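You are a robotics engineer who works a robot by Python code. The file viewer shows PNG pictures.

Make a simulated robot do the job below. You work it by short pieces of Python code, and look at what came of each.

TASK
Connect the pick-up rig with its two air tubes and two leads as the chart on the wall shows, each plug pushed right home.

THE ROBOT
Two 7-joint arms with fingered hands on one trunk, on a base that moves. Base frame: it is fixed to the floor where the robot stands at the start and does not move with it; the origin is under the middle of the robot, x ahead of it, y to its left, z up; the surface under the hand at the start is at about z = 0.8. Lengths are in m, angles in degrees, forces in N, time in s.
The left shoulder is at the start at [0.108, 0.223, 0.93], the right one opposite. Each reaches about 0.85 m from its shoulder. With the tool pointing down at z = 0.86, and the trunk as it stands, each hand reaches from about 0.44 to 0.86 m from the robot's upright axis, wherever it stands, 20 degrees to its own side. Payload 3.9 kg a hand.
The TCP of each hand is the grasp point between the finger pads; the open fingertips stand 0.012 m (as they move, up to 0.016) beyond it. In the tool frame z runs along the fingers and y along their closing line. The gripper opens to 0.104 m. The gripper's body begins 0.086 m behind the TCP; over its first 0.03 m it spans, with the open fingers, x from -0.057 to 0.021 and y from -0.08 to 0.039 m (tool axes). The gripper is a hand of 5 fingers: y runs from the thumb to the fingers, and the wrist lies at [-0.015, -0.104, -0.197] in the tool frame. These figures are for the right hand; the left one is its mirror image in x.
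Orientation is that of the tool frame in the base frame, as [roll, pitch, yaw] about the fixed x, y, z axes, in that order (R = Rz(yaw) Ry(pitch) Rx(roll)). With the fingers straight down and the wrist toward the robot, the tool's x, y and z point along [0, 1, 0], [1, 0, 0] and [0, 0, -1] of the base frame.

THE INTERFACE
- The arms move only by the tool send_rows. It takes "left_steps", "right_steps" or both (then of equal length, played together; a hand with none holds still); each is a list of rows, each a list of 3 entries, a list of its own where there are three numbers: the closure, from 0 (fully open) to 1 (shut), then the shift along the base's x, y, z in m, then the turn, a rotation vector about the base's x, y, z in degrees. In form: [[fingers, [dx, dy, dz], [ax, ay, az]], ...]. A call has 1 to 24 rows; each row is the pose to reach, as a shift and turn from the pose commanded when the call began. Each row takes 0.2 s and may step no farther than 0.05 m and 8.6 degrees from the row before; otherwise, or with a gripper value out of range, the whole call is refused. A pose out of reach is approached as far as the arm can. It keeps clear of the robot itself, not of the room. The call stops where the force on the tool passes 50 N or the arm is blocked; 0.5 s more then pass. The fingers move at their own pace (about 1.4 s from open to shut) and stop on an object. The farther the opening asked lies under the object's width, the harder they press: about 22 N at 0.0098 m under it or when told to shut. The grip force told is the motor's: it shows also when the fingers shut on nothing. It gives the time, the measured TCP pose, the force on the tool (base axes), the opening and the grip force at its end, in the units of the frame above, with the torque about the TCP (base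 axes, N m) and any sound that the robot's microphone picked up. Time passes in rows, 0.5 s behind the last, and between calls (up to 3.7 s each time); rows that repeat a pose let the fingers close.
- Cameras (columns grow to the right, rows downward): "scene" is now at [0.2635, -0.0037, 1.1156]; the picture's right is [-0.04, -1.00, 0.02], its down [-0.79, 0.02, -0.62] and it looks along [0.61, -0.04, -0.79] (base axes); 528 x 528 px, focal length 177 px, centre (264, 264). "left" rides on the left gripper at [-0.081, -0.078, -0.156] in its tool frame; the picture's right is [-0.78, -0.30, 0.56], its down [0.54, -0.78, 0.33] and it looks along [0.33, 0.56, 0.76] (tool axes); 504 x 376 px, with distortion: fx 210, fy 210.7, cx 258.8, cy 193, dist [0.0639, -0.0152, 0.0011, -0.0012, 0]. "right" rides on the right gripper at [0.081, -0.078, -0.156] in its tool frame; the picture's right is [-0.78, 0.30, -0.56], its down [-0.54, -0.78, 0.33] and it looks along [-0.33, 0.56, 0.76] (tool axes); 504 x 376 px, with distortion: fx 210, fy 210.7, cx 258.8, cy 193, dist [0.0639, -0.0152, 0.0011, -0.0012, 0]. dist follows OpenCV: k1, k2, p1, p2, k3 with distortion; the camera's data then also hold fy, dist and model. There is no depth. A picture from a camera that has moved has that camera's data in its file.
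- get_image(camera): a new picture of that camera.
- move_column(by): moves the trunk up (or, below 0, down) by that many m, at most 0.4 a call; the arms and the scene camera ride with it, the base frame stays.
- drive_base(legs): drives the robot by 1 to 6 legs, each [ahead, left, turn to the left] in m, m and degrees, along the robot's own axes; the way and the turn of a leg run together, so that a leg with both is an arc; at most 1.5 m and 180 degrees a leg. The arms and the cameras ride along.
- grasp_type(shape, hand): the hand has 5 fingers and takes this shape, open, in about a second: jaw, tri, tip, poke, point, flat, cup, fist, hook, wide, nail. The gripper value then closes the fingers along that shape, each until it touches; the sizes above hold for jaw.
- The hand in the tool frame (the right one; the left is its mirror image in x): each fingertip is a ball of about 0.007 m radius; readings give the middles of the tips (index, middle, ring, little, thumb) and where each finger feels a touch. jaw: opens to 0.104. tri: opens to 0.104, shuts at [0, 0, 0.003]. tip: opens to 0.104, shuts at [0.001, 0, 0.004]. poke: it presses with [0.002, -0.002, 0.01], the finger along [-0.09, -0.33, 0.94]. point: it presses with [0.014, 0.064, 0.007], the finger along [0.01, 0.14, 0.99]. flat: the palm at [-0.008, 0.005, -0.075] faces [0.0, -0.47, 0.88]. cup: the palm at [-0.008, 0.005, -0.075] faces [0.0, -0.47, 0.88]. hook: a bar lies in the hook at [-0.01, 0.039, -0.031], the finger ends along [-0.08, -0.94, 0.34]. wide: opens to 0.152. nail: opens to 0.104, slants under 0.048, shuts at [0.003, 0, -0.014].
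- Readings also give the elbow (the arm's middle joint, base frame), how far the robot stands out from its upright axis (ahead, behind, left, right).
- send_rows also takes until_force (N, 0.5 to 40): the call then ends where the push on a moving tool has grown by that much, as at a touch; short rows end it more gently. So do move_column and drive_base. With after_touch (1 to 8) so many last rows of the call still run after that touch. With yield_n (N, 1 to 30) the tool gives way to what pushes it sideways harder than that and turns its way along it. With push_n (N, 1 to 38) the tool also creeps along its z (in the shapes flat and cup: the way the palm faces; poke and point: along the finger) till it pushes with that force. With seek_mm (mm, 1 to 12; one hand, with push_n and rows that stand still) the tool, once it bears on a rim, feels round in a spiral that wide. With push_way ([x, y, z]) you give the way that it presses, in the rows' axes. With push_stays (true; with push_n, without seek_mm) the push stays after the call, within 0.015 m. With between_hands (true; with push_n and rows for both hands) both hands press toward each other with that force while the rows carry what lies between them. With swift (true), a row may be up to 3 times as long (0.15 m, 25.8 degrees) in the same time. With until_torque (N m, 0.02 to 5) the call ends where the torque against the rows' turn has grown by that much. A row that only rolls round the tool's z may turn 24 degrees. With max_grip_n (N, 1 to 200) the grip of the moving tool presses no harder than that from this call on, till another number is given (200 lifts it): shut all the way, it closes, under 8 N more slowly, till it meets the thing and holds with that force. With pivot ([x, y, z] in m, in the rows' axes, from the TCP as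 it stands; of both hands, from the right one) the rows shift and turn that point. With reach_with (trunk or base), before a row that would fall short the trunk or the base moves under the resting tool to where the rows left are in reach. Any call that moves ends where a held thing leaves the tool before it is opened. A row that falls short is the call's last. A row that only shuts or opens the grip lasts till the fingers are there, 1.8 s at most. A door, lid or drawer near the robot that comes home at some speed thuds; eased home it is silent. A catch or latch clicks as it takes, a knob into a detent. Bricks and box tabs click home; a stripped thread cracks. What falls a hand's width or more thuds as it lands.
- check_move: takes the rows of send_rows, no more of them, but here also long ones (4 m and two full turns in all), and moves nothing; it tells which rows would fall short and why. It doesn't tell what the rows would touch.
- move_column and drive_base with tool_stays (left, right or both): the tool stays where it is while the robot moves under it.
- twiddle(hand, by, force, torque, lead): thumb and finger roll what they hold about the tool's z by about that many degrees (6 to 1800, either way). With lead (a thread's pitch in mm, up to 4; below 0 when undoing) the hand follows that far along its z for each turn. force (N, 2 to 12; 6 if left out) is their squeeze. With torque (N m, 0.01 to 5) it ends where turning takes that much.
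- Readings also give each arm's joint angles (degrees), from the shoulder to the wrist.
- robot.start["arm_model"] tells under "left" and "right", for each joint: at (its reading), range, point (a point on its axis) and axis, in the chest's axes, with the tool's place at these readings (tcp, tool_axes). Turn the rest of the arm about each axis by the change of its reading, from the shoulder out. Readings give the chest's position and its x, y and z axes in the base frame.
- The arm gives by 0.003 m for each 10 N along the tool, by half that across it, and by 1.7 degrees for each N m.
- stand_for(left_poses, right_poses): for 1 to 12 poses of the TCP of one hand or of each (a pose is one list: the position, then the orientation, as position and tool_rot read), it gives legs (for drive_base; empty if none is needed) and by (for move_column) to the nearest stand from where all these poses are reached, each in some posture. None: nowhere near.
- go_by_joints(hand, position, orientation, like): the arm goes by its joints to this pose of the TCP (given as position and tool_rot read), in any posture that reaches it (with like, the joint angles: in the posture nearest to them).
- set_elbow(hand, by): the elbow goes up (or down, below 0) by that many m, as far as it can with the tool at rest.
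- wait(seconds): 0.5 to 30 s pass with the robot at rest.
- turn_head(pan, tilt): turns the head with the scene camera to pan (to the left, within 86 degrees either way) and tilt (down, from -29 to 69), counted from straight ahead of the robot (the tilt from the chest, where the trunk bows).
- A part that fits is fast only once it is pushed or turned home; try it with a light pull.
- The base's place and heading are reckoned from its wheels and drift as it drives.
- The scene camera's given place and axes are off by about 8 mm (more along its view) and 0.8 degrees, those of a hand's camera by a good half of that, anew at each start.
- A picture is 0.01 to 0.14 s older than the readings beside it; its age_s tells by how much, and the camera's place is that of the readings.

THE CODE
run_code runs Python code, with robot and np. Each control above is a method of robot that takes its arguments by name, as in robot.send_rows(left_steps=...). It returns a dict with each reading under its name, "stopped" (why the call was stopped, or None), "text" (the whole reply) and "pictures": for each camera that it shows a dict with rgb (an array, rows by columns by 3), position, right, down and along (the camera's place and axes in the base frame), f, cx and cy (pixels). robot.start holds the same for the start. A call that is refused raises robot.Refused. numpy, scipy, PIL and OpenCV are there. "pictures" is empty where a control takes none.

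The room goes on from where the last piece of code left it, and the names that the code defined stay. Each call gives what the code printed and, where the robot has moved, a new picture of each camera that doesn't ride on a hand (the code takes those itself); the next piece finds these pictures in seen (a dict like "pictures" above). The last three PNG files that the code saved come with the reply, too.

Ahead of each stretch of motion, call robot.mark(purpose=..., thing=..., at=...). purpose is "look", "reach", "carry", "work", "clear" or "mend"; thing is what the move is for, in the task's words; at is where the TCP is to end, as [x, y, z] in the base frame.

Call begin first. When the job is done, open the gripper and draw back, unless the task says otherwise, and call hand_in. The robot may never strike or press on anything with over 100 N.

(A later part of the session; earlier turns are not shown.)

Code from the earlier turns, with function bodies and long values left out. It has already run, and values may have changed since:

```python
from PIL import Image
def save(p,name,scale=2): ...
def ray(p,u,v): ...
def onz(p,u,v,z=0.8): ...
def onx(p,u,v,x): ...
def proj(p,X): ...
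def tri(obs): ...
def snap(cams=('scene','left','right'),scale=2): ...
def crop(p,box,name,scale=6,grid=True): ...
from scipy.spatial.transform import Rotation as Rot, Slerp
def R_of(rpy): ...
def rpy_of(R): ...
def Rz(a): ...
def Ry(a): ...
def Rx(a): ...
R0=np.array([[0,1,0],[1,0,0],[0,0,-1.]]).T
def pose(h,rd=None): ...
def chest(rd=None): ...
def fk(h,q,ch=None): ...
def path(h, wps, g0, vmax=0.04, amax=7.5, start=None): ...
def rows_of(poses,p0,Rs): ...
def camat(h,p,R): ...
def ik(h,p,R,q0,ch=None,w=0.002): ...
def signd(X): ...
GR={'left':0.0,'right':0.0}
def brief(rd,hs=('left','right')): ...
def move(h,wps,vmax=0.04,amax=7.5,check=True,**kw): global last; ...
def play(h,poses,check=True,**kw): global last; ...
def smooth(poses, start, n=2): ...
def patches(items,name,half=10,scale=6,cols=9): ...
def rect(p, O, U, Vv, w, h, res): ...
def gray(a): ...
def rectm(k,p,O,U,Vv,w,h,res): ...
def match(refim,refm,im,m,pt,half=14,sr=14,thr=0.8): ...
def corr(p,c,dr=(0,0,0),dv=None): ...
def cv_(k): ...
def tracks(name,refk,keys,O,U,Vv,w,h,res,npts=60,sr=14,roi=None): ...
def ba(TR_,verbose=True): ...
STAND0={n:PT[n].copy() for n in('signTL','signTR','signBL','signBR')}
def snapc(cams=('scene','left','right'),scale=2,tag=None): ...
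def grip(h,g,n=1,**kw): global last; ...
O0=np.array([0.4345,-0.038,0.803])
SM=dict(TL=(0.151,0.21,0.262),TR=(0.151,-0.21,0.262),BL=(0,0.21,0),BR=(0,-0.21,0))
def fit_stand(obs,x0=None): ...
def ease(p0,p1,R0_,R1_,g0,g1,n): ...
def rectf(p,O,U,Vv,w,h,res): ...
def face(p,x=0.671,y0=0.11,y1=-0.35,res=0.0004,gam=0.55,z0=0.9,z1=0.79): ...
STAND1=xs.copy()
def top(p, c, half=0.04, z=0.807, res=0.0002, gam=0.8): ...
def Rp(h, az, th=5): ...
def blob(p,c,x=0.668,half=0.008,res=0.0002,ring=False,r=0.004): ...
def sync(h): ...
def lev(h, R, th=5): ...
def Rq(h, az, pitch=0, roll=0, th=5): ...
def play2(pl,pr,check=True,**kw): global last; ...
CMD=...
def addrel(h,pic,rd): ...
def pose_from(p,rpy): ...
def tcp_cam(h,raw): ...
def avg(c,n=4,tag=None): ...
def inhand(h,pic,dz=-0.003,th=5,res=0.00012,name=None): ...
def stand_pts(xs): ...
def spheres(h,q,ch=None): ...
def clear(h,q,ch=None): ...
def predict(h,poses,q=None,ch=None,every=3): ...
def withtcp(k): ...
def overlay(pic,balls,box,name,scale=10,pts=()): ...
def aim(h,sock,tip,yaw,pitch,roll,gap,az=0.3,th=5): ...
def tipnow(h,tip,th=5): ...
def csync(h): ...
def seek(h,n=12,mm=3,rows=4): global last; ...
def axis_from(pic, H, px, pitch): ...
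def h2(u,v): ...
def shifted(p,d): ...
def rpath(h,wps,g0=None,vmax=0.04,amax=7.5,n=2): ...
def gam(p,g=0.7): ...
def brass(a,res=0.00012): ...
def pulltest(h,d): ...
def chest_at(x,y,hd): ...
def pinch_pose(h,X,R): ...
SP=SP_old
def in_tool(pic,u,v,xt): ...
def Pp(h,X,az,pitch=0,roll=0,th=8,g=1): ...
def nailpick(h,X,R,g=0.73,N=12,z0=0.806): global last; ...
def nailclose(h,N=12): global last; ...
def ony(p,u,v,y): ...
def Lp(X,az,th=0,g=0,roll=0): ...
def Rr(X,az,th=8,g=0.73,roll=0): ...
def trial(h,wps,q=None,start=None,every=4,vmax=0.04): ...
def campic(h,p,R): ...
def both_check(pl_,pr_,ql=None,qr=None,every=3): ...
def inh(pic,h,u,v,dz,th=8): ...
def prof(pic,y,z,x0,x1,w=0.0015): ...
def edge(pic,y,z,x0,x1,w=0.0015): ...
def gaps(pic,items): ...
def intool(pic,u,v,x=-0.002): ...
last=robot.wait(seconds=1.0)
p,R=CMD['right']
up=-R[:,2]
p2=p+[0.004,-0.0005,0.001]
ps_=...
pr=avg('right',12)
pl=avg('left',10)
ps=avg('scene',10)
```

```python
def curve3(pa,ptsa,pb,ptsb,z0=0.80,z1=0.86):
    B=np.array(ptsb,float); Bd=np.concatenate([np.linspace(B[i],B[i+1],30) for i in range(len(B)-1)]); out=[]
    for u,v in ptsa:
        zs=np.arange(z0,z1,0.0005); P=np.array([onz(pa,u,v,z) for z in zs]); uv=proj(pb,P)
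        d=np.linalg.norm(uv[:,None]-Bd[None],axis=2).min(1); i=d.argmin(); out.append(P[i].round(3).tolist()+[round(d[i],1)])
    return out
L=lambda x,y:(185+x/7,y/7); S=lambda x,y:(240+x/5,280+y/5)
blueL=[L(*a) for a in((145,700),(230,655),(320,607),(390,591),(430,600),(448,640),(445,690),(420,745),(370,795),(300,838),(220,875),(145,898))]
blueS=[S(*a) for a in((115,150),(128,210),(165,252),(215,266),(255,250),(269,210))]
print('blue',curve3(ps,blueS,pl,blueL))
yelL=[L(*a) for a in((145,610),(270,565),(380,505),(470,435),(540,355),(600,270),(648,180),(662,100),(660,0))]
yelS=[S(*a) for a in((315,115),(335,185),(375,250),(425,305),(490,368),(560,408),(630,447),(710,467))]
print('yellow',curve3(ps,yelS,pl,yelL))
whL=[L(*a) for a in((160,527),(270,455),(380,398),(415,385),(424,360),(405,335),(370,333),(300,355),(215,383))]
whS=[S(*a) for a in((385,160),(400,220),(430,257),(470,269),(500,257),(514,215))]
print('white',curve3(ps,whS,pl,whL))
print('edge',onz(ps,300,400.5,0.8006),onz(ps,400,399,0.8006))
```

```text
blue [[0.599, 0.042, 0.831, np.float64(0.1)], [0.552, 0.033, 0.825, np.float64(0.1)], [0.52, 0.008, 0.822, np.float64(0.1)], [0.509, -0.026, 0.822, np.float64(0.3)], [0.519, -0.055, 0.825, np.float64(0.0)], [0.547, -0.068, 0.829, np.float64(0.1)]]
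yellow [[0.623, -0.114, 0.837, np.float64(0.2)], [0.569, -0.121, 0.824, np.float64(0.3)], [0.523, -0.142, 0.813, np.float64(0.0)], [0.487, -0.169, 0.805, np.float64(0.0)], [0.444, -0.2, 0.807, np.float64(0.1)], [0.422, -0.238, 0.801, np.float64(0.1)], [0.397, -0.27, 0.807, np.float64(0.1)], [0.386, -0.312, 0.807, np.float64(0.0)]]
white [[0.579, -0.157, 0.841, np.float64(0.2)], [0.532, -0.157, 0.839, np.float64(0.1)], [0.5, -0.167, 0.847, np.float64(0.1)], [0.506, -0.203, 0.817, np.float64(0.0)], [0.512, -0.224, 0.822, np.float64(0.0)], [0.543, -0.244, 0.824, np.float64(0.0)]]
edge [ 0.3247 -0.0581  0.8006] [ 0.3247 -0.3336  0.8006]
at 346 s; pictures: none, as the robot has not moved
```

```python
def Sg(O,yaw,tilt=0,g=1,pitch=0):
    # TCP pose for the stand with front-edge middle O, swung back-edge-up by tilt
    return (np.array(O,float)+Rz(yaw)@Ry(-tilt)@np.array([0.127,0.008,0.218]),Rz(yaw)@Ry(30+pitch)@R0,g)
SP0=SP.copy(); SP=np.array([[5,5,5.]])
gp=Sg((0.42,-0.5497,0.803),-1.9); ap=(gp[0]-0.095*gp[1][:,2],gp[1],0.4)
wS=[Rr((0.55,-0.2,1.05),45),(ap[0]+[-0.02,0.1,0.03],ap[1],0.4),ap,gp,Sg((0.42,-0.565,0.84),-2,12),Sg((0.40,-0.25,0.84),-5,12),Sg((0.33,0.0,0.84),-10,12),Sg((0.30,0.05,0.803),-12,8),Sg((0.30,0.05,0.803),-12),Sg((0.405,-0.018,0.803),3)]
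for base in((0.1196,0.0272,-0.7),(0.12,-0.18,-0.7),(0.06,-0.10,-0.7)):
    print('BASE',base); ch=chest_at(*base); st=(CMD['right'][0]+[base[0]-0.1196,base[1]-0.0272,0],CMD['right'][1])
    predict('right',path('right',wS,0.7,vmax=0.05,amax=10,start=st),ch=ch,every=4)
```

```text
BASE (0.1196, 0.0272, -0.7)
0 [ 0.568 -0.044  0.93 ] [  91.   15. -103.  100. -112.  104.  -21.] 0.0 0.0 elb [ 0.45 -0.27  1.2 ] {}
4 [ 0.55 -0.2   1.05] [ 109.   51. -102.  126. -116.   96.  -59.] 0.0 0.0 elb [ 0.34 -0.44  1.27] {}
8 [ 0.566 -0.365  1.106] [ 113.   67.  -98.   95.  -92.   90. -137.] 0.0 0.0 elb [ 0.26 -0.49  1.26] {}
11 [ 0.581 -0.481  1.123] [ 111.   63.  -94.   67.  -90.   97. -171.] 0.0106 4.6 elb [ 0.29 -0.48  1.26] {}
12 [ 0.588 -0.514  1.113] [ 114.   64. -101.   65.  -90.   93. -171.] 0.0191 8.6 elb [ 0.28 -0.48  1.26] {}
13 [ 0.595 -0.547  1.103] [ 116.   64. -108.   64.  -90.   88. -171.] 0.0269 12.6 elb [ 0.27 -0.48  1.27] {}
14 [ 0.571 -0.547  1.062] [ 114.   69. -109.   69.  -90.   85. -171.] 0.0215 10.6 elb [ 0.26 -0.49  1.25] {}
15 [ 0.547 -0.546  1.021] [ 112.   73. -112.   74.  -90.   81. -171.] 0.0173 9.0 elb [ 0.24 -0.5   1.24] {}
16 [ 0.523 -0.553  1.05 ] [ 121.   76. -116.   77.  -90.   85. -171.] 0.0183 9.3 elb [ 0.22 -0.51  1.25] {}
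17 [ 0.499 -0.56   1.08 ] [ 132.   79. -122.   80.  -90.   90. -171.] 0.02 9.8 elb [ 0.2  -0.51  1.25] {}
18 [ 0.496 -0.515  1.08 ] [ 115.   79. -101.   83.  -90.   95. -171.] 0.0084 3.9 elb [ 0.2  -0.51  1.24] {}
20 [ 0.491 -0.427  1.08 ] [ 115.   78. -101.   95.  -86.   95. -160.] 0.0 0.0 elb [ 0.21 -0.51  1.24] {}
24 [ 0.479 -0.249  1.08 ] [ 114.   64. -100.  114.  -82.   92. -126.] 0.0 0.0 elb [ 0.28 -0.48  1.27] {}
28 [ 0.432 -0.087  1.08 ] [115.  41. -97. 123. -77.  87. -92.] 0.0 0.0 elb [ 0.37 -0.4   1.31] {}
32 [0.395 0.038 1.037] [112.  17. -99. 120. -80.  81. -68.] 0.0 0.0 elb [ 0.43 -0.27  1.32] {}
36 [ 0.531 -0.003  1.021] [ 106.   21. -102.   97.  -84.   80. -109.] 0.0 0.0 elb [ 0.43 -0.3   1.28] {}
BASE (0.12, -0.18, -0.7)
0 [ 0.567 -0.209  0.938] [  91.    9. -102.   96. -111.  105.  -21.] 0.0 0.0 elb [ 0.46 -0.43  1.2 ] {}
4 [ 0.554 -0.241  1.064] [ 105.   23.  -94.  112. -107.  101.  -55.] 0.0 0.0 elb [ 0.43 -0.51  1.28] {}
8 [ 0.571 -0.406  1.119] [ 106.   48.  -87.   97.  -88.   97. -122.] 0.0 0.0 elb [ 0.35 -0.63  1.27] {}
12 [ 0.595 -0.547  1.103] [ 104.   55.  -87.   79.  -88.   98. -155.] 0.0 0.0 elb [ 0.33 -0.66  1.25] {}
16 [ 0.499 -0.56   1.08 ] [ 103.   72.  -87.  103.  -87.   97. -148.] 0.0 0.0 elb [ 0.24 -0.71  1.23] {}
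20 [ 0.488 -0.382  1.08 ] [ 103.   53.  -87.  114.  -84.   96. -115.] 0.0 0.0 elb [ 0.34 -0.65  1.25] {}
24 [ 0.468 -0.208  1.08 ] [104.  25. -87. 109. -83.  94. -90.] 0.0 0.0 elb [ 0.43 -0.52  1.28] {}
28 [ 0.421 -0.046  1.08 ] [106.  -3. -87.  94. -81.  93. -74.] 0.0 0.0 elb [ 0.45 -0.36  1.29] {}
32 [0.426 0.031 1.021] [102. -17. -93.  78. -86.  88. -73.] 0.0 0.0 elb [ 0.43 -0.29  1.26] {}
35 [ 0.531 -0.003  1.021] [  99.  -14.  -94.   61.  -87.   87. -108.] 0.0 0.0 elb [ 0.44 -0.3   1.25] {}
BASE (0.06, -0.1, -0.7)
0 [ 0.522 -0.149  0.938] [  91.   12. -102.   95. -112.  104.  -24.] 0.0 0.0 elb [ 0.4  -0.37  1.2 ] {}
4 [ 0.554 -0.241  1.064] [ 107.   34.  -98.  106. -110.   93.  -70.] 0.0 0.0 elb [ 0.34 -0.49  1.28] {}
8 [ 0.571 -0.406  1.119] [ 108.   48.  -92.   78.  -89.   93. -141.] 0.0 0.0 elb [ 0.29 -0.55  1.27] {}
12 [ 0.595 -0.547  1.103] [ 105.   49.  -92.   54.  -90.   94. -171.] 0.0079 3.3 elb [ 0.29 -0.56  1.26] {}
16 [ 0.499 -0.56   1.08 ] [ 103.   66.  -89.   78.  -89.   96. -167.] 0.0 0.0 elb [ 0.21 -0.61  1.24] {}
20 [ 0.488 -0.382  1.08 ] [ 103.   56.  -89.   99.  -87.   95. -134.] 0.0 0.0 elb [ 0.26 -0.58  1.25] {}
24 [ 0.468 -0.208  1.08 ] [ 103.   35.  -88.  102.  -85.   94. -107.] 0.0 0.0 elb [ 0.34 -0.49  1.27] {}
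28 [ 0.421 -0.046  1.08 ] [105.  10. -88.  96. -83.  93. -85.] 0.0 0.0 elb [ 0.39 -0.36  1.28] {}
32 [0.426 0.031 1.021] [100.  -3. -93.  84. -88.  88. -81.] 0.0 0.0 elb [ 0.39 -0.29  1.26] {}
35 [ 0.531 -0.003  1.021] [  98.   -4.  -93.   62.  -89.   87. -118.] 0.0 0.0 elb [ 0.39 -0.28  1.24] {}
at 346 s; pictures: none, as the robot has not moved
```

```python
SP=stand_pts(np.r_[0.405,-0.018,0.803,0,0,0.06])
for by in(-0.17,):
    ch=chest_at(0.12,by,-0.7); print('BASE',by)
    q0=[99,-12,-94,61,-87,87,-108]; st=Sg((0.405,-0.018,0.803),3); st=(st[0]-0.095*st[1][:,2],st[1])
    w=[Rr((0.52,-0.30,1.10),30),Rr((0.45,-0.45,0.98),-40),Rr((0.365,-0.555,0.85),-95),Rr((0.365,-0.555,0.793),-95),Rr((0.42,-0.55,0.83),-70),Rr((0.52,-0.55,0.845),-20),Rr((0.56,-0.545,0.845),0),Rr((0.657,-0.545,0.825),0),Rr((0.55,-0.53,0.90),-20),Rr((0.40,-0.47,0.85),-100),Rr((0.39,-0.47,0.793),-105),Rr((0.45,-0.47,0.86),-60),Rr((0.56,-0.449,0.86),0),Rr((0.657,-0.449,0.825),0)]
    predict('right',path('right',w,0.7,vmax=0.06,amax=15,start=st),q=q0,ch=ch,every=3)
    predict('left',[(CMD['left'][0],CMD['left'][1],0.7)],ch=ch)
print(onz(ps,193.5,336,0.8006),onz(ps,187.5,367,0.8006))
SP=SP0
```

```text
BASE -0.17
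0 [ 0.569 -0.051  1.103] [ 108.   -6.  -91.   65.  -86.   93. -102.] 0.0 0.0 elb [ 0.44 -0.34  1.3 ] {}
3 [ 0.54  -0.2    1.101] [115.  17. -97. 104. -92.  99. -56.] 0.0 0.0 elb [ 0.42 -0.47  1.33] {}
6 [ 0.506 -0.33   1.076] [ 117.   29. -105.  121.  -90.  110.  -18.] 0.0 0.0 elb [ 0.4  -0.54  1.33] {}
9 [ 0.464 -0.42   1.004] [ 110.   38. -114.  120.  -81.  110.   15.] 0.0 0.0 elb [ 0.38 -0.58  1.29] {}
12 [ 0.408 -0.503  0.915] [ 101.   55. -122.  115.  -79.  100.   38.] 0.0 0.0 elb [ 0.33 -0.65  1.23] {}
15 [ 0.365 -0.555  0.793] [  87.   61. -127.  102.  -80.   82.   43.] 0.0 0.0 elb [ 0.3  -0.67  1.18] {'table': (0.01, 'hand')}
18 [ 0.445 -0.55   0.834] [  94.   51. -128.  103.  -91.   92.   21.] 0.0 0.0 elb [ 0.34 -0.64  1.2 ] {}
21 [ 0.52  -0.55   0.845] [  99.   47. -133.  103. -109.   88.   -7.] 0.0 0.0 elb [ 0.36 -0.62  1.22] {}
24 [ 0.608 -0.545  0.835] [  97.   40. -133.   90. -115.   77.  -27.] 0.0 0.0 elb [ 0.39 -0.59  1.22] {}
27 [ 0.586 -0.535  0.875] [ 101.   41. -130.   94. -106.   87.  -19.] 0.0 0.0 elb [ 0.39 -0.6   1.24] {}
30 [ 0.5   -0.51   0.883] [ 100.   43. -127.  100.  -88.   96.   13.] 0.0 0.0 elb [ 0.38 -0.6   1.23] {}
33 [ 0.425 -0.48   0.858] [  95.   48. -125.  102.  -71.   89.   46.] 0.0 0.0 elb [ 0.36 -0.63  1.21] {}
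36 [ 0.41  -0.47   0.815] [  90.   46. -126.  101.  -72.   83.   49.] 0.0 0.0 elb [ 0.37 -0.62  1.19] {}
39 [ 0.478 -0.465  0.86 ] [  98.   37. -128.  104.  -87.   93.   21.] 0.0 0.0 elb [ 0.4  -0.58  1.23] {}
42 [ 0.56  -0.449  0.86 ] [ 102.   32. -134.  104. -109.   84.  -11.] 0.0 0.0 elb [ 0.41 -0.55  1.25] {}
44 [ 0.657 -0.449  0.825] [  93.   23. -132.   76. -106.   78.  -27.] 0.0 0.0 elb [ 0.44 -0.51  1.2 ] {'ctrl': (-0.001, 'hand')}
0 [0.46 0.38 0.97] [ 82.  83. -88.  64. 128. -95. -94.] 0.0 0.0 elb [0.2  0.38 1.2 ] {}
[0.5156 0.2928 0.8006] [0.4142 0.2823 0.8006]
at 346 s; pictures: none, as the robot has not moved
```

```python
robot.mark(purpose='reach',thing='ROLLER TRACK card stand, to put it back',at=[0.547,-0.546,1.021])
last=robot.grasp_type(shape='jaw',hand='right'); GR['right']=0
last=robot.drive_base(legs=[[0.002,-0.197,0]],tool_stays='left'); brief(last); print(last['robot x, y, heading'],last['chest position'])
csync('left'); csync('right')
pr=avg('right',8); pl=avg('left',6); ps=avg('scene',8)
save(pr,'r.png',2); save(pl,'l.png',2); save(ps,'s.png',2)
```

```text
left p [0.4612, 0.3789, 0.9687] rot [-180.0, 8.1, 11.4] F [0.3, 0.2, -0.7] T [-0.01, 0.0, 0.02] w 0.0276 ff 0.0 q [80.5, 83.0, -86.4, 64.1, 127.7, -94.9, -94.3]
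right p [0.569, -0.2073, 0.9016] rot [-173.9, -7.8, 10.5] F [-0.7, 0.0, 1.2] T [0.01, 0.01, 0.0] w 0.104 ff 0.1 q [86.3, 8.0, -102.9, 90.4, -111.1, 103.8, -16.1]
t 351.4 stopped None {}
[0.1155, -0.1666, -1.1] [0.0925, -0.1651, 1.2099]
at 351 s; pictures: scene, r.png, l.png, s.png
```

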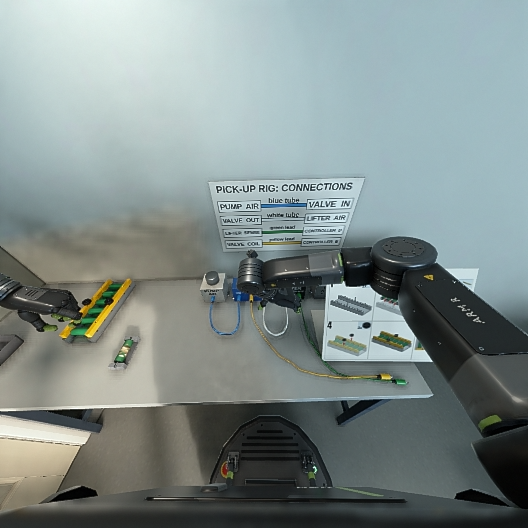

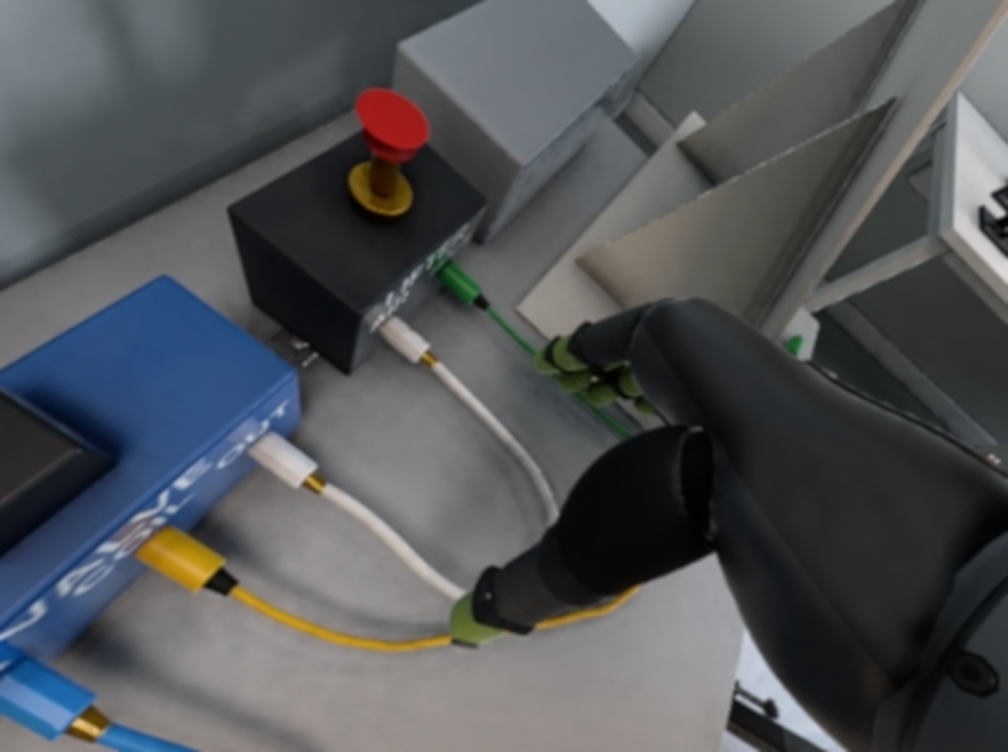

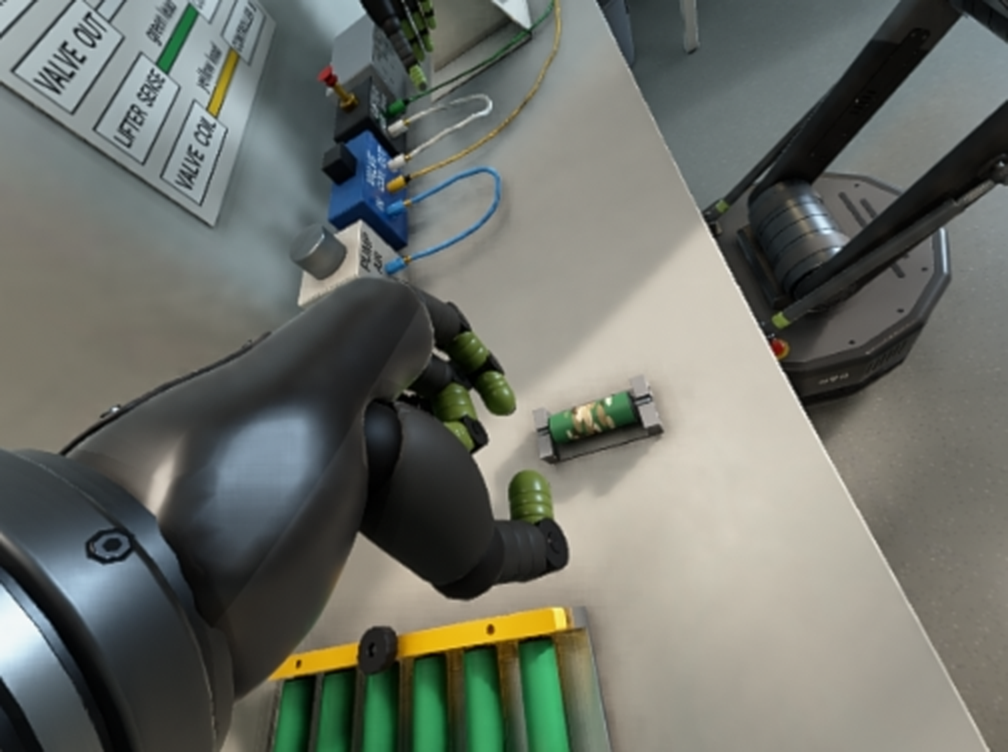

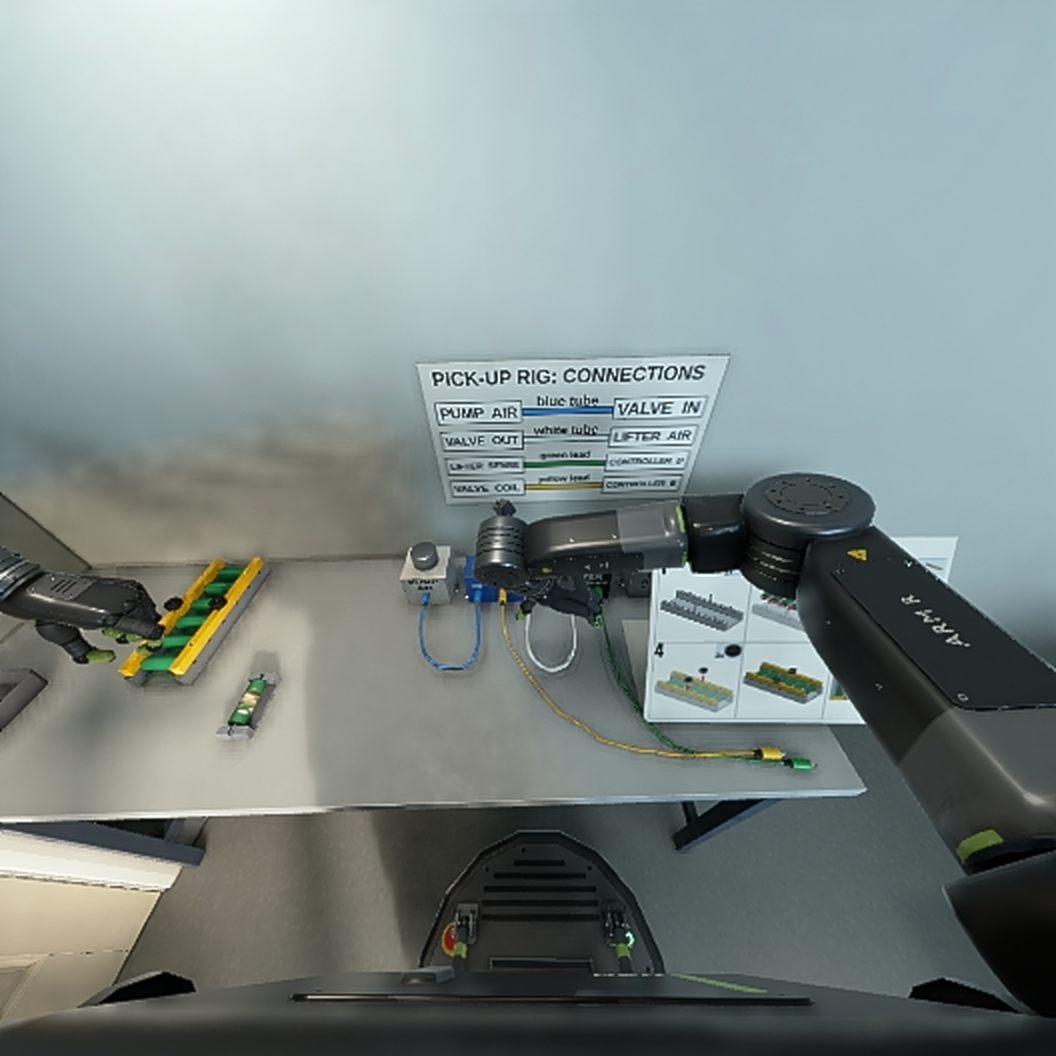

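```python
Image.fromarray(top(pr,(0.64,-0.19),half=0.14,z=0.840,res=0.0003)).save('a.png')
patches([(ps,322.5,361),(ps,479,269),(pr,259,153.5),(pr,347.5,56),(pl,265,15)],'b.png',half=10,scale=9) if False else None
crop(ps,(305,300,345,370),'b.png',12); crop(ps,(460,255,495,285),'c.png',16)
print(proj(ps,[STAND1[:3]+Rot.from_rotvec(STAND1[3:]).as_matrix()@np.array(SM[n]) for n in SM]).round(1),list(SM))
print(proj(pr,[STAND1[:3]+Rot.from_rotvec(STAND1[3:]).as_matrix()@np.array(SM[n]) for n in('KL','KR')]).round(1))
gaps(pr,(('coil',-0.112),('out',-0.162),('air',-0.249),('sense',-0.305)))
```

```text
[[326.1 267.5]
 [476.3 266.7]
 [320.7 359.4]
 [455.  360.5]
 [310.  309.1]
 [416.7 309.2]] ['TL', 'TR', 'BL', 'BR', 'KL', 'KR']
[[257.5 153.9]
 [347.2  55.2]]
coil ferrule end 630.7 body back 639.9 body front 667.8
out ferrule end 631.6 body back 639.8 body front 667.4
air ferrule end 631.9 body back 640.9 body front 669.0
sense ferrule end 631.6 body back 641.4 body front 669.2
at 351 s; pictures: a.png, b.png, c.png
```

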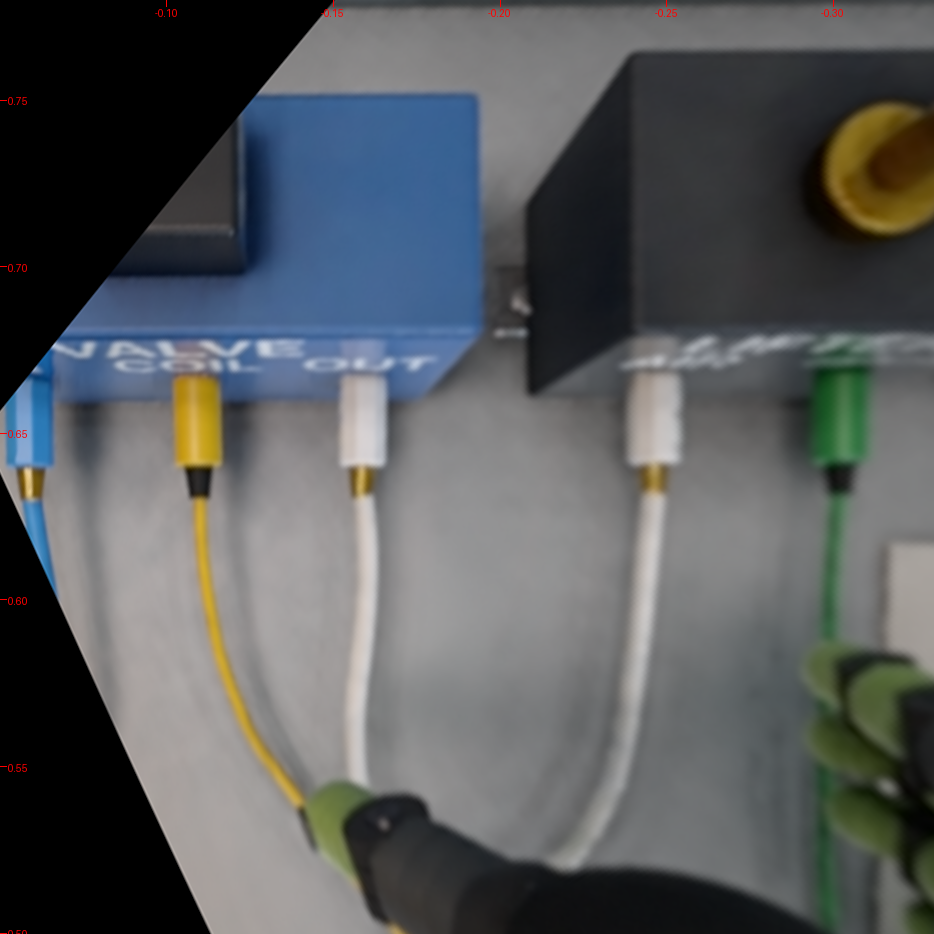

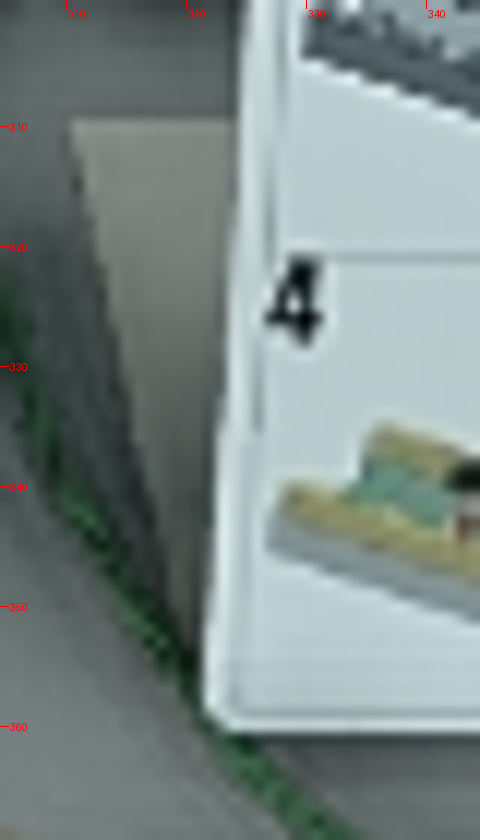

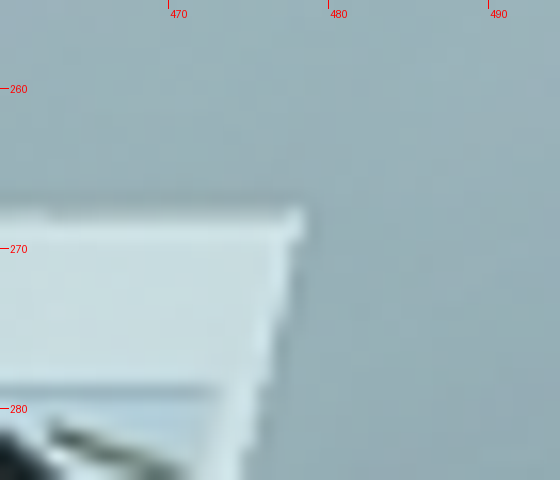

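```python
xs=fit_stand([('BL',ps,321.3,360.3),('TR',ps,478.5,267.7),('KL',ps,310.2,309.3),('KL',pr,259,153.7),('KR',pr,347.5,56)],STAND1)
Os=np.array([xs[0],xs[1],0.803]); yaws=np.degrees(xs[5]); SP=stand_pts(xs)
gp=Sg(Os,yaws); ap=(gp[0]-0.085*gp[1][:,2],gp[1],0.4); print(gp[0],ap[0])
Rm=lambda f:Rot.from_rotvec(Rot.from_matrix(gp[1]@CMD['right'][1].T).as_rotvec()*f).as_matrix()@CMD['right'][1]
w=[(np.array([0.56,-0.225,1.02]),Rm(0.3),0.4),(np.array([0.57,-0.31,1.115]),Rm(0.6),0.4),(np.array([0.588,-0.48,1.115]),Rm(0.95),0.4),ap]
psS=rpath('right',w,vmax=0.04); print(len(psS))
predict('right',psS,every=2)
```

```text
O [ 0.4182 -0.5509  0.8028] rpy [ 0.1309 -0.2987 -1.8901] res [-0.1 -0.3 -0.2  0.3  0.3 -0.   0.2  0.1  0.1 -0.2]
  TL [ 0.5746 -0.3465  1.0661]
  TR [ 0.5608 -0.7663  1.0651]
  BL [ 0.4251 -0.341   0.8033]
  BR [ 0.4113 -0.7607  0.8023]
  KL [ 0.615  -0.3472  0.8043]
  KR [ 0.6012 -0.767   0.8033]
[ 0.5454 -0.5471  1.021 ] [ 0.5879 -0.5485  1.0946]
15
0 [ 0.568 -0.212  0.931] [  89.   11. -101.   94. -109.  104.  -23.] 0.0 0.0 elb [ 0.45 -0.44  1.2 ] {}
2 [ 0.563 -0.222  0.99 ] [  96.   16.  -97.   99. -105.  104.  -37.] 0.0 0.0 elb [ 0.44 -0.47  1.23] {}
4 [ 0.563 -0.247  1.043] [ 100.   23.  -92.  102. -101.  103.  -54.] 0.0 0.0 elb [ 0.43 -0.51  1.26] {'stand': (0.036, 'hand')}
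6 [ 0.568 -0.29   1.09 ] [104.  31. -89. 101. -96. 102. -74.] 0.0 0.0 elb [ 0.4  -0.55  1.28] {'stand': (0.044, 'hand')}
8 [ 0.574 -0.345  1.114] [105.  39. -86.  99. -93. 101. -96.] 0.0 0.0 elb [ 0.38 -0.59  1.28] {}
10 [ 0.581 -0.412  1.115] [ 104.   47.  -85.   94.  -91.   99. -119.] 0.0 0.0 elb [ 0.35 -0.62  1.26] {}
12 [ 0.587 -0.48   1.111] [ 103.   52.  -85.   85.  -89.   98. -142.] 0.0 0.0 elb [ 0.33 -0.64  1.26] {}
14 [ 0.588 -0.548  1.095] [ 101.   56.  -85.   79.  -90.   97. -157.] 0.0 0.0 elb [ 0.32 -0.65  1.25] {}
at 351 s; pictures: none, as the robot has not moved
```

```python
play('right',psS)
pr=avg('right',4); save(pr,'r.png',2)
p,R=pr['tcp']; Rs=Rot.from_rotvec(xs[3:]).as_matrix()
print(proj(pr,[xs[:3]+Rs@np.array([0.151,y,0.262]) for y in(-0.1,-0.05,0,0.05,0.1,0.21)]).round(1))
print(last['right_fingertips'])
```

```text
right p [0.5851, -0.5467, 1.0943] rot [-149.7, -0.1, 88.1] F [-0.7, 0.0, 0.5] T [0.02, -0.03, 0.03] w 0.0617 ff 0.2 q [103.5, 56.7, -90.3, 79.8, -87.7, 95.0, -155.8]
t 354.9 stopped None {"right joints allow a turn about the tool's z of": [100.0, -10.0]}
[[318.4 286.3]
 [286.4 267.2]
 [249.8 245.7]
 [207.  221. ]
 [155.3 191.7]
 [-12.5  97.8]]
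[[0.0061, 0.0387, 0.0043], [-0.0116, 0.038, 0.0043], [-0.0267, 0.0392, -0.0005], [-0.0416, 0.0407, -0.0122], [-0.0003, -0.0385, 0.0023]]
at 355 s; pictures: scene, r.png
```

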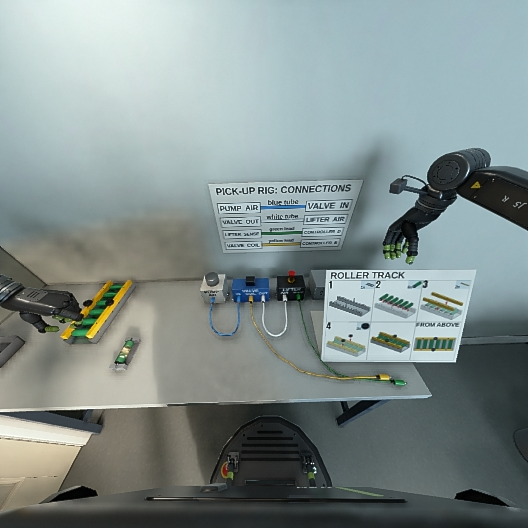

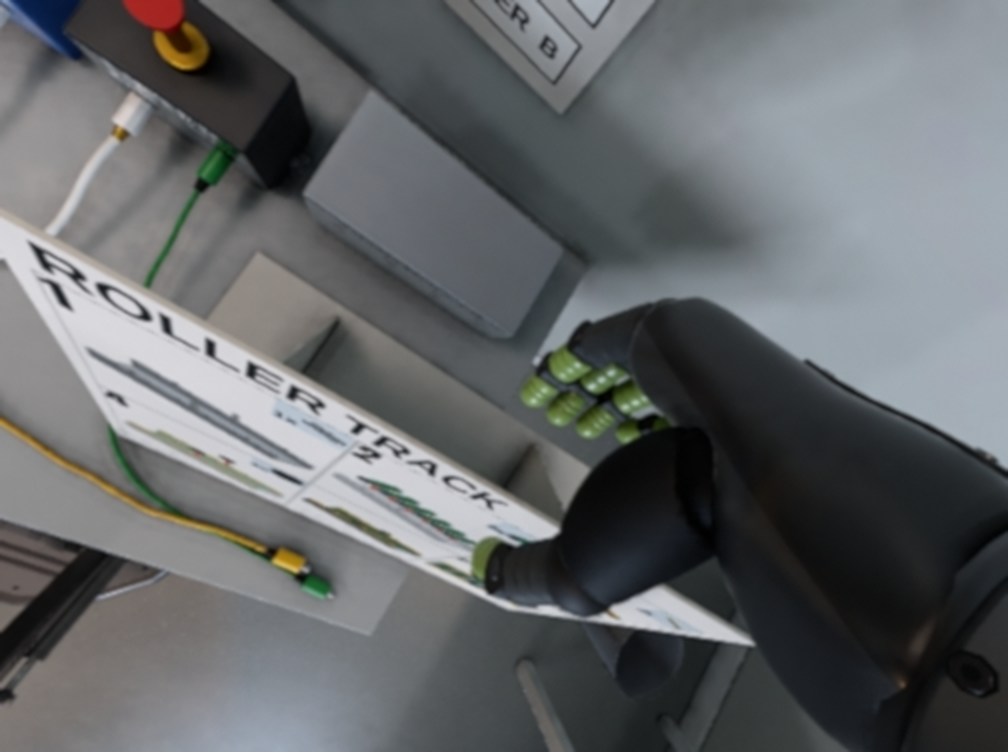

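```python
ps_=path('right',[(gp[0],gp[1],0.7)],0.4,vmax=0.017,start=CMD['right'])
rr=play('right',ps_,until_force=6)
if not rr['stopped']:
    last=robot.send_rows(right_steps=[[1.0,[0,0,0],[0,0,0]]]*2,max_grip_n=200); GR['right']=1; brief(last,('right',))
    robot.mark(purpose='carry',thing='ROLLER TRACK card stand back to its place',at=[0.53,-0.003,1.021])
    p,R=CMD['right']
    w=[(p+[-0.004,-0.004,0.014],R,1),(p+[-0.02,-0.010,0.04],R,1),(p+[-0.035,-0.010,0.068],R,1)]
    play('right',rpath('right',w,vmax=0.012))
ps=avg('scene',6); pr=avg('right',4); pl=avg('left',6)
crop(ps,(290,220,510,400),'s.png',5); save(pr,'r.png',2)
```

```text
right p [0.5456, -0.5484, 1.0207] rot [-149.8, 0.0, 87.9] F [0.7, 0.6, 0.2] T [0.0, -0.01, 0.01] w 0.0311 ff 0.1 q [96.4, 65.4, -91.8, 93.6, -90.9, 87.0, -150.7]
t 358.8 stopped None {"right joints allow a turn about the tool's z of": [110.0, -10.0]}
right p [0.5456, -0.5484, 1.0207] rot [-149.7, 0.0, 88.1] F [0.0, 0.2, 0.3] T [0.09, 0.03, 0.13] w 0.0 ff 21.8 q [96.3, 65.4, -91.8, 93.6, -90.8, 87.0, -151.0]
t 360.7 stopped None {'left_mean force': [-0.07, 0.02, 0.0], 'right_mean force': [0.31, -0.24, 0.08], 'right_touch': [[0.0057, 0.0015, 0.0034], [-0.0115, 0.0003, 0.0036], [-0.0269, 0.0006, 0.0016], [-0.0433, -0.0011, -0.0116], [0.0005, -0.0025, 0.0023]], "right joints allow a turn about the tool's z of": [110.0, -10.0]}
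right p [0.5086, -0.5571, 1.089] rot [-150.0, -0.1, 87.8] F [-0.6, 0.8, -2.7] T [0.01, -0.07, -0.01] w 0.0 ff 22.1 q [102.7, 70.0, -87.2, 98.8, -87.3, 97.0, -150.1]
t 363.2 stopped None {'right_touch': [[0.005, 0.0015, 0.0036], [-0.0129, -0.0013, 0.0045], [-0.0251, -0.0028, 0.0007], None, [0.0004, -0.0024, 0.0018]], "right joints allow a turn about the tool's z of": [100.0, -20.0]}
at 363 s; pictures: scene, s.png, r.png
```

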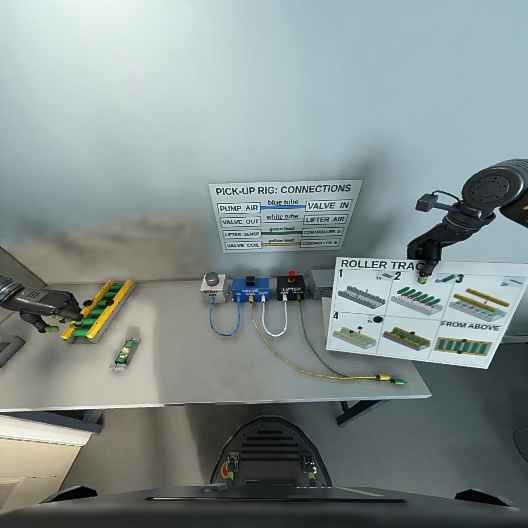

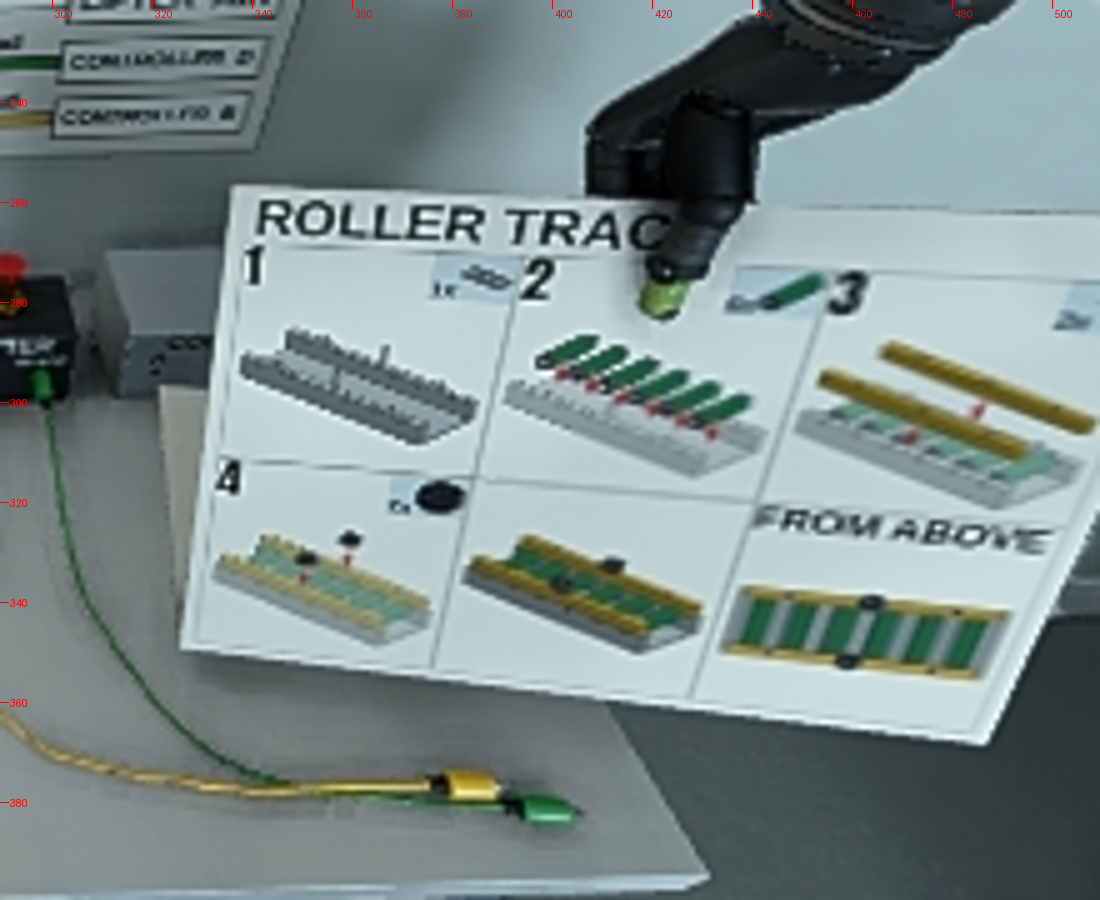

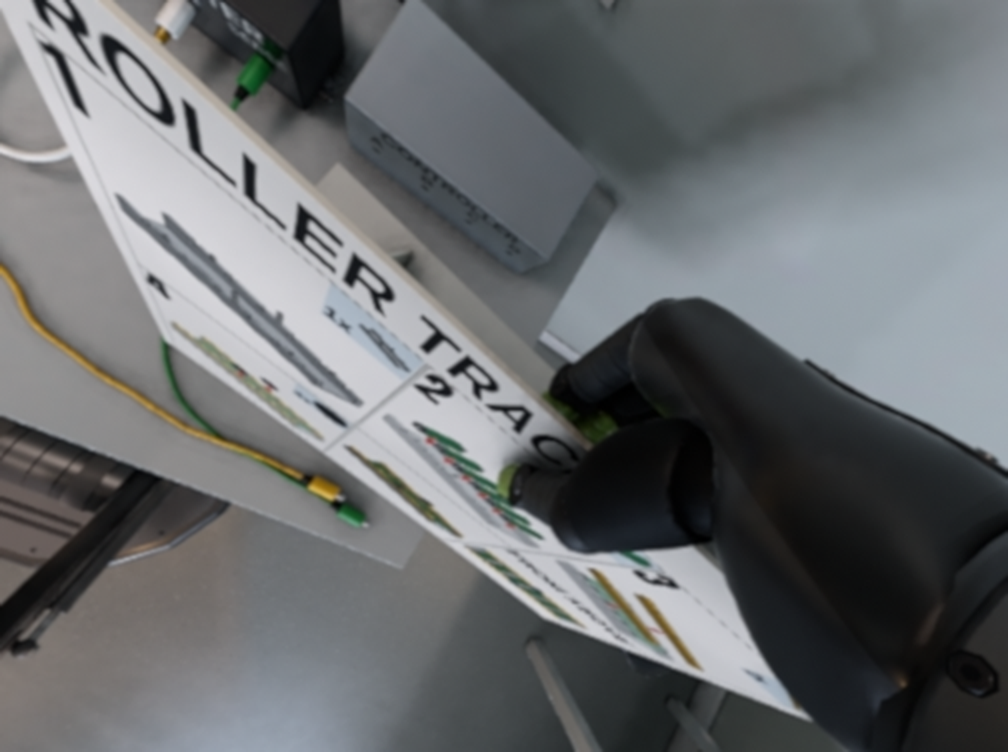

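```python
xs2=fit_stand([('TL',ps,335.8,256.6),('BL',ps,325.3,349.2),('BR',ps,487.2,368.6),('KL',ps,321.4,297),('KL',pr,169,81.5),('BL',pr,84,171)],xs+[0,0,0.05,0,0,0])
p,R=pr['tcp']; Rs=Rot.from_rotvec(xs2[3:]).as_matrix(); print('tcp in stand',Rs.T@(p-xs2[:3]))
crop(ps,(470,240,528,380),'a.png',6)
```

```text
O [ 0.406  -0.5615  0.8596] rpy [-4.1021 -7.1533 -9.6809] res [ 0.3  0.1  0.7  0.   0.1 -0.3  0.5  0.1 -0.6  0.6 -0.  -1.1]
  TL [ 0.5619 -0.3566  1.1228]
  TR [ 0.4877 -0.7689  1.1526]
  BL [ 0.4431 -0.3553  0.8447]
  BR [ 0.369  -0.7677  0.8745]
  KL [ 0.6289 -0.387   0.8684]
  KR [ 0.5548 -0.7994  0.8982]
tcp in stand [0.129  0.0058 0.2151]
at 363 s; pictures: a.png
```

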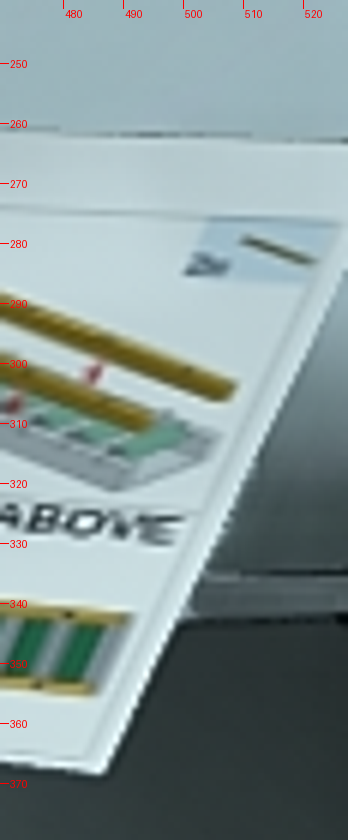

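```python
Rrel=Rs.T@R; prel=Rs.T@(p-xs2[:3]); CMD['right']=(p,R)
def Sh(O,yaw,tilt=0,roll=0,g=1):
    Q=Rz(yaw)@Ry(-tilt)@Rx(roll); return (np.array(O,float)+Q@prel,Q@Rrel,g)
w=[Sh((0.39,-0.42,0.868),-10,5,-2),Sh((0.355,-0.18,0.868),-11,2,0),Sh((0.305,0.0,0.862),-12,0,0),Sh((0.295,0.04,0.838),-12,0,0)]
psC=rpath('right',w,vmax=0.027); print(len(psC))
SP=np.array([[5,5,5.]])
predict('right',psC,every=4)
play('right',psC)
ps=avg('scene',6); pr=avg('right',4); pl=avg('left',6)
save(ps,'s.png',2); save(pr,'r.png',2); save(pl,'l.png',2)
```

```text
23
0 [ 0.508 -0.531  1.089] [ 102.   68.  -87.  100.  -86.   97. -146.] 0.0 0.0 elb [ 0.26 -0.69  1.24] {}
4 [ 0.5   -0.426  1.093] [ 103.   58.  -87.  107.  -83.   96. -129.] 0.0 0.0 elb [ 0.3  -0.66  1.25] {}
8 [ 0.489 -0.324  1.091] [ 102.   45.  -87.  109.  -81.   93. -113.] 0.0 0.0 elb [ 0.36 -0.61  1.26] {}
12 [ 0.478 -0.223  1.088] [ 102.   30.  -87.  106.  -80.   91. -101.] 0.0 0.0 elb [ 0.41 -0.54  1.27] {}
16 [ 0.457 -0.122  1.083] [102.  14. -87.  99. -80.  89. -91.] 0.0 0.0 elb [ 0.44 -0.46  1.28] {}
20 [ 0.433 -0.023  1.073] [102.  -3. -88.  88. -80.  87. -85.] 0.0 0.0 elb [ 0.44 -0.36  1.28] {}
22 [0.422 0.019 1.053] [100. -10. -89.  82. -82.  85. -84.] 0.0 0.0 elb [ 0.44 -0.32  1.27] {}
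right p [0.4201, 0.0207, 1.0524] rot [-143.7, -5.1, 85.7] F [-0.2, 0.3, -3.0] T [-0.02, -0.07, -0.04] w 0.0 ff 21.9 q [101.5, -9.7, -89.9, 83.9, -80.6, 84.3, -83.4]
t 369.1 stopped None {'right_touch': [[0.0053, 0.0031, 0.0036], [-0.01, 0.0007, 0.0046], [-0.0272, -0.0051, 0.0003], None, [-0.0018, -0.0025, 0.0023]], "right joints allow a turn about the tool's z of": [30.0, -80.0]}
at 369 s; pictures: scene, s.png, r.png, l.png
```

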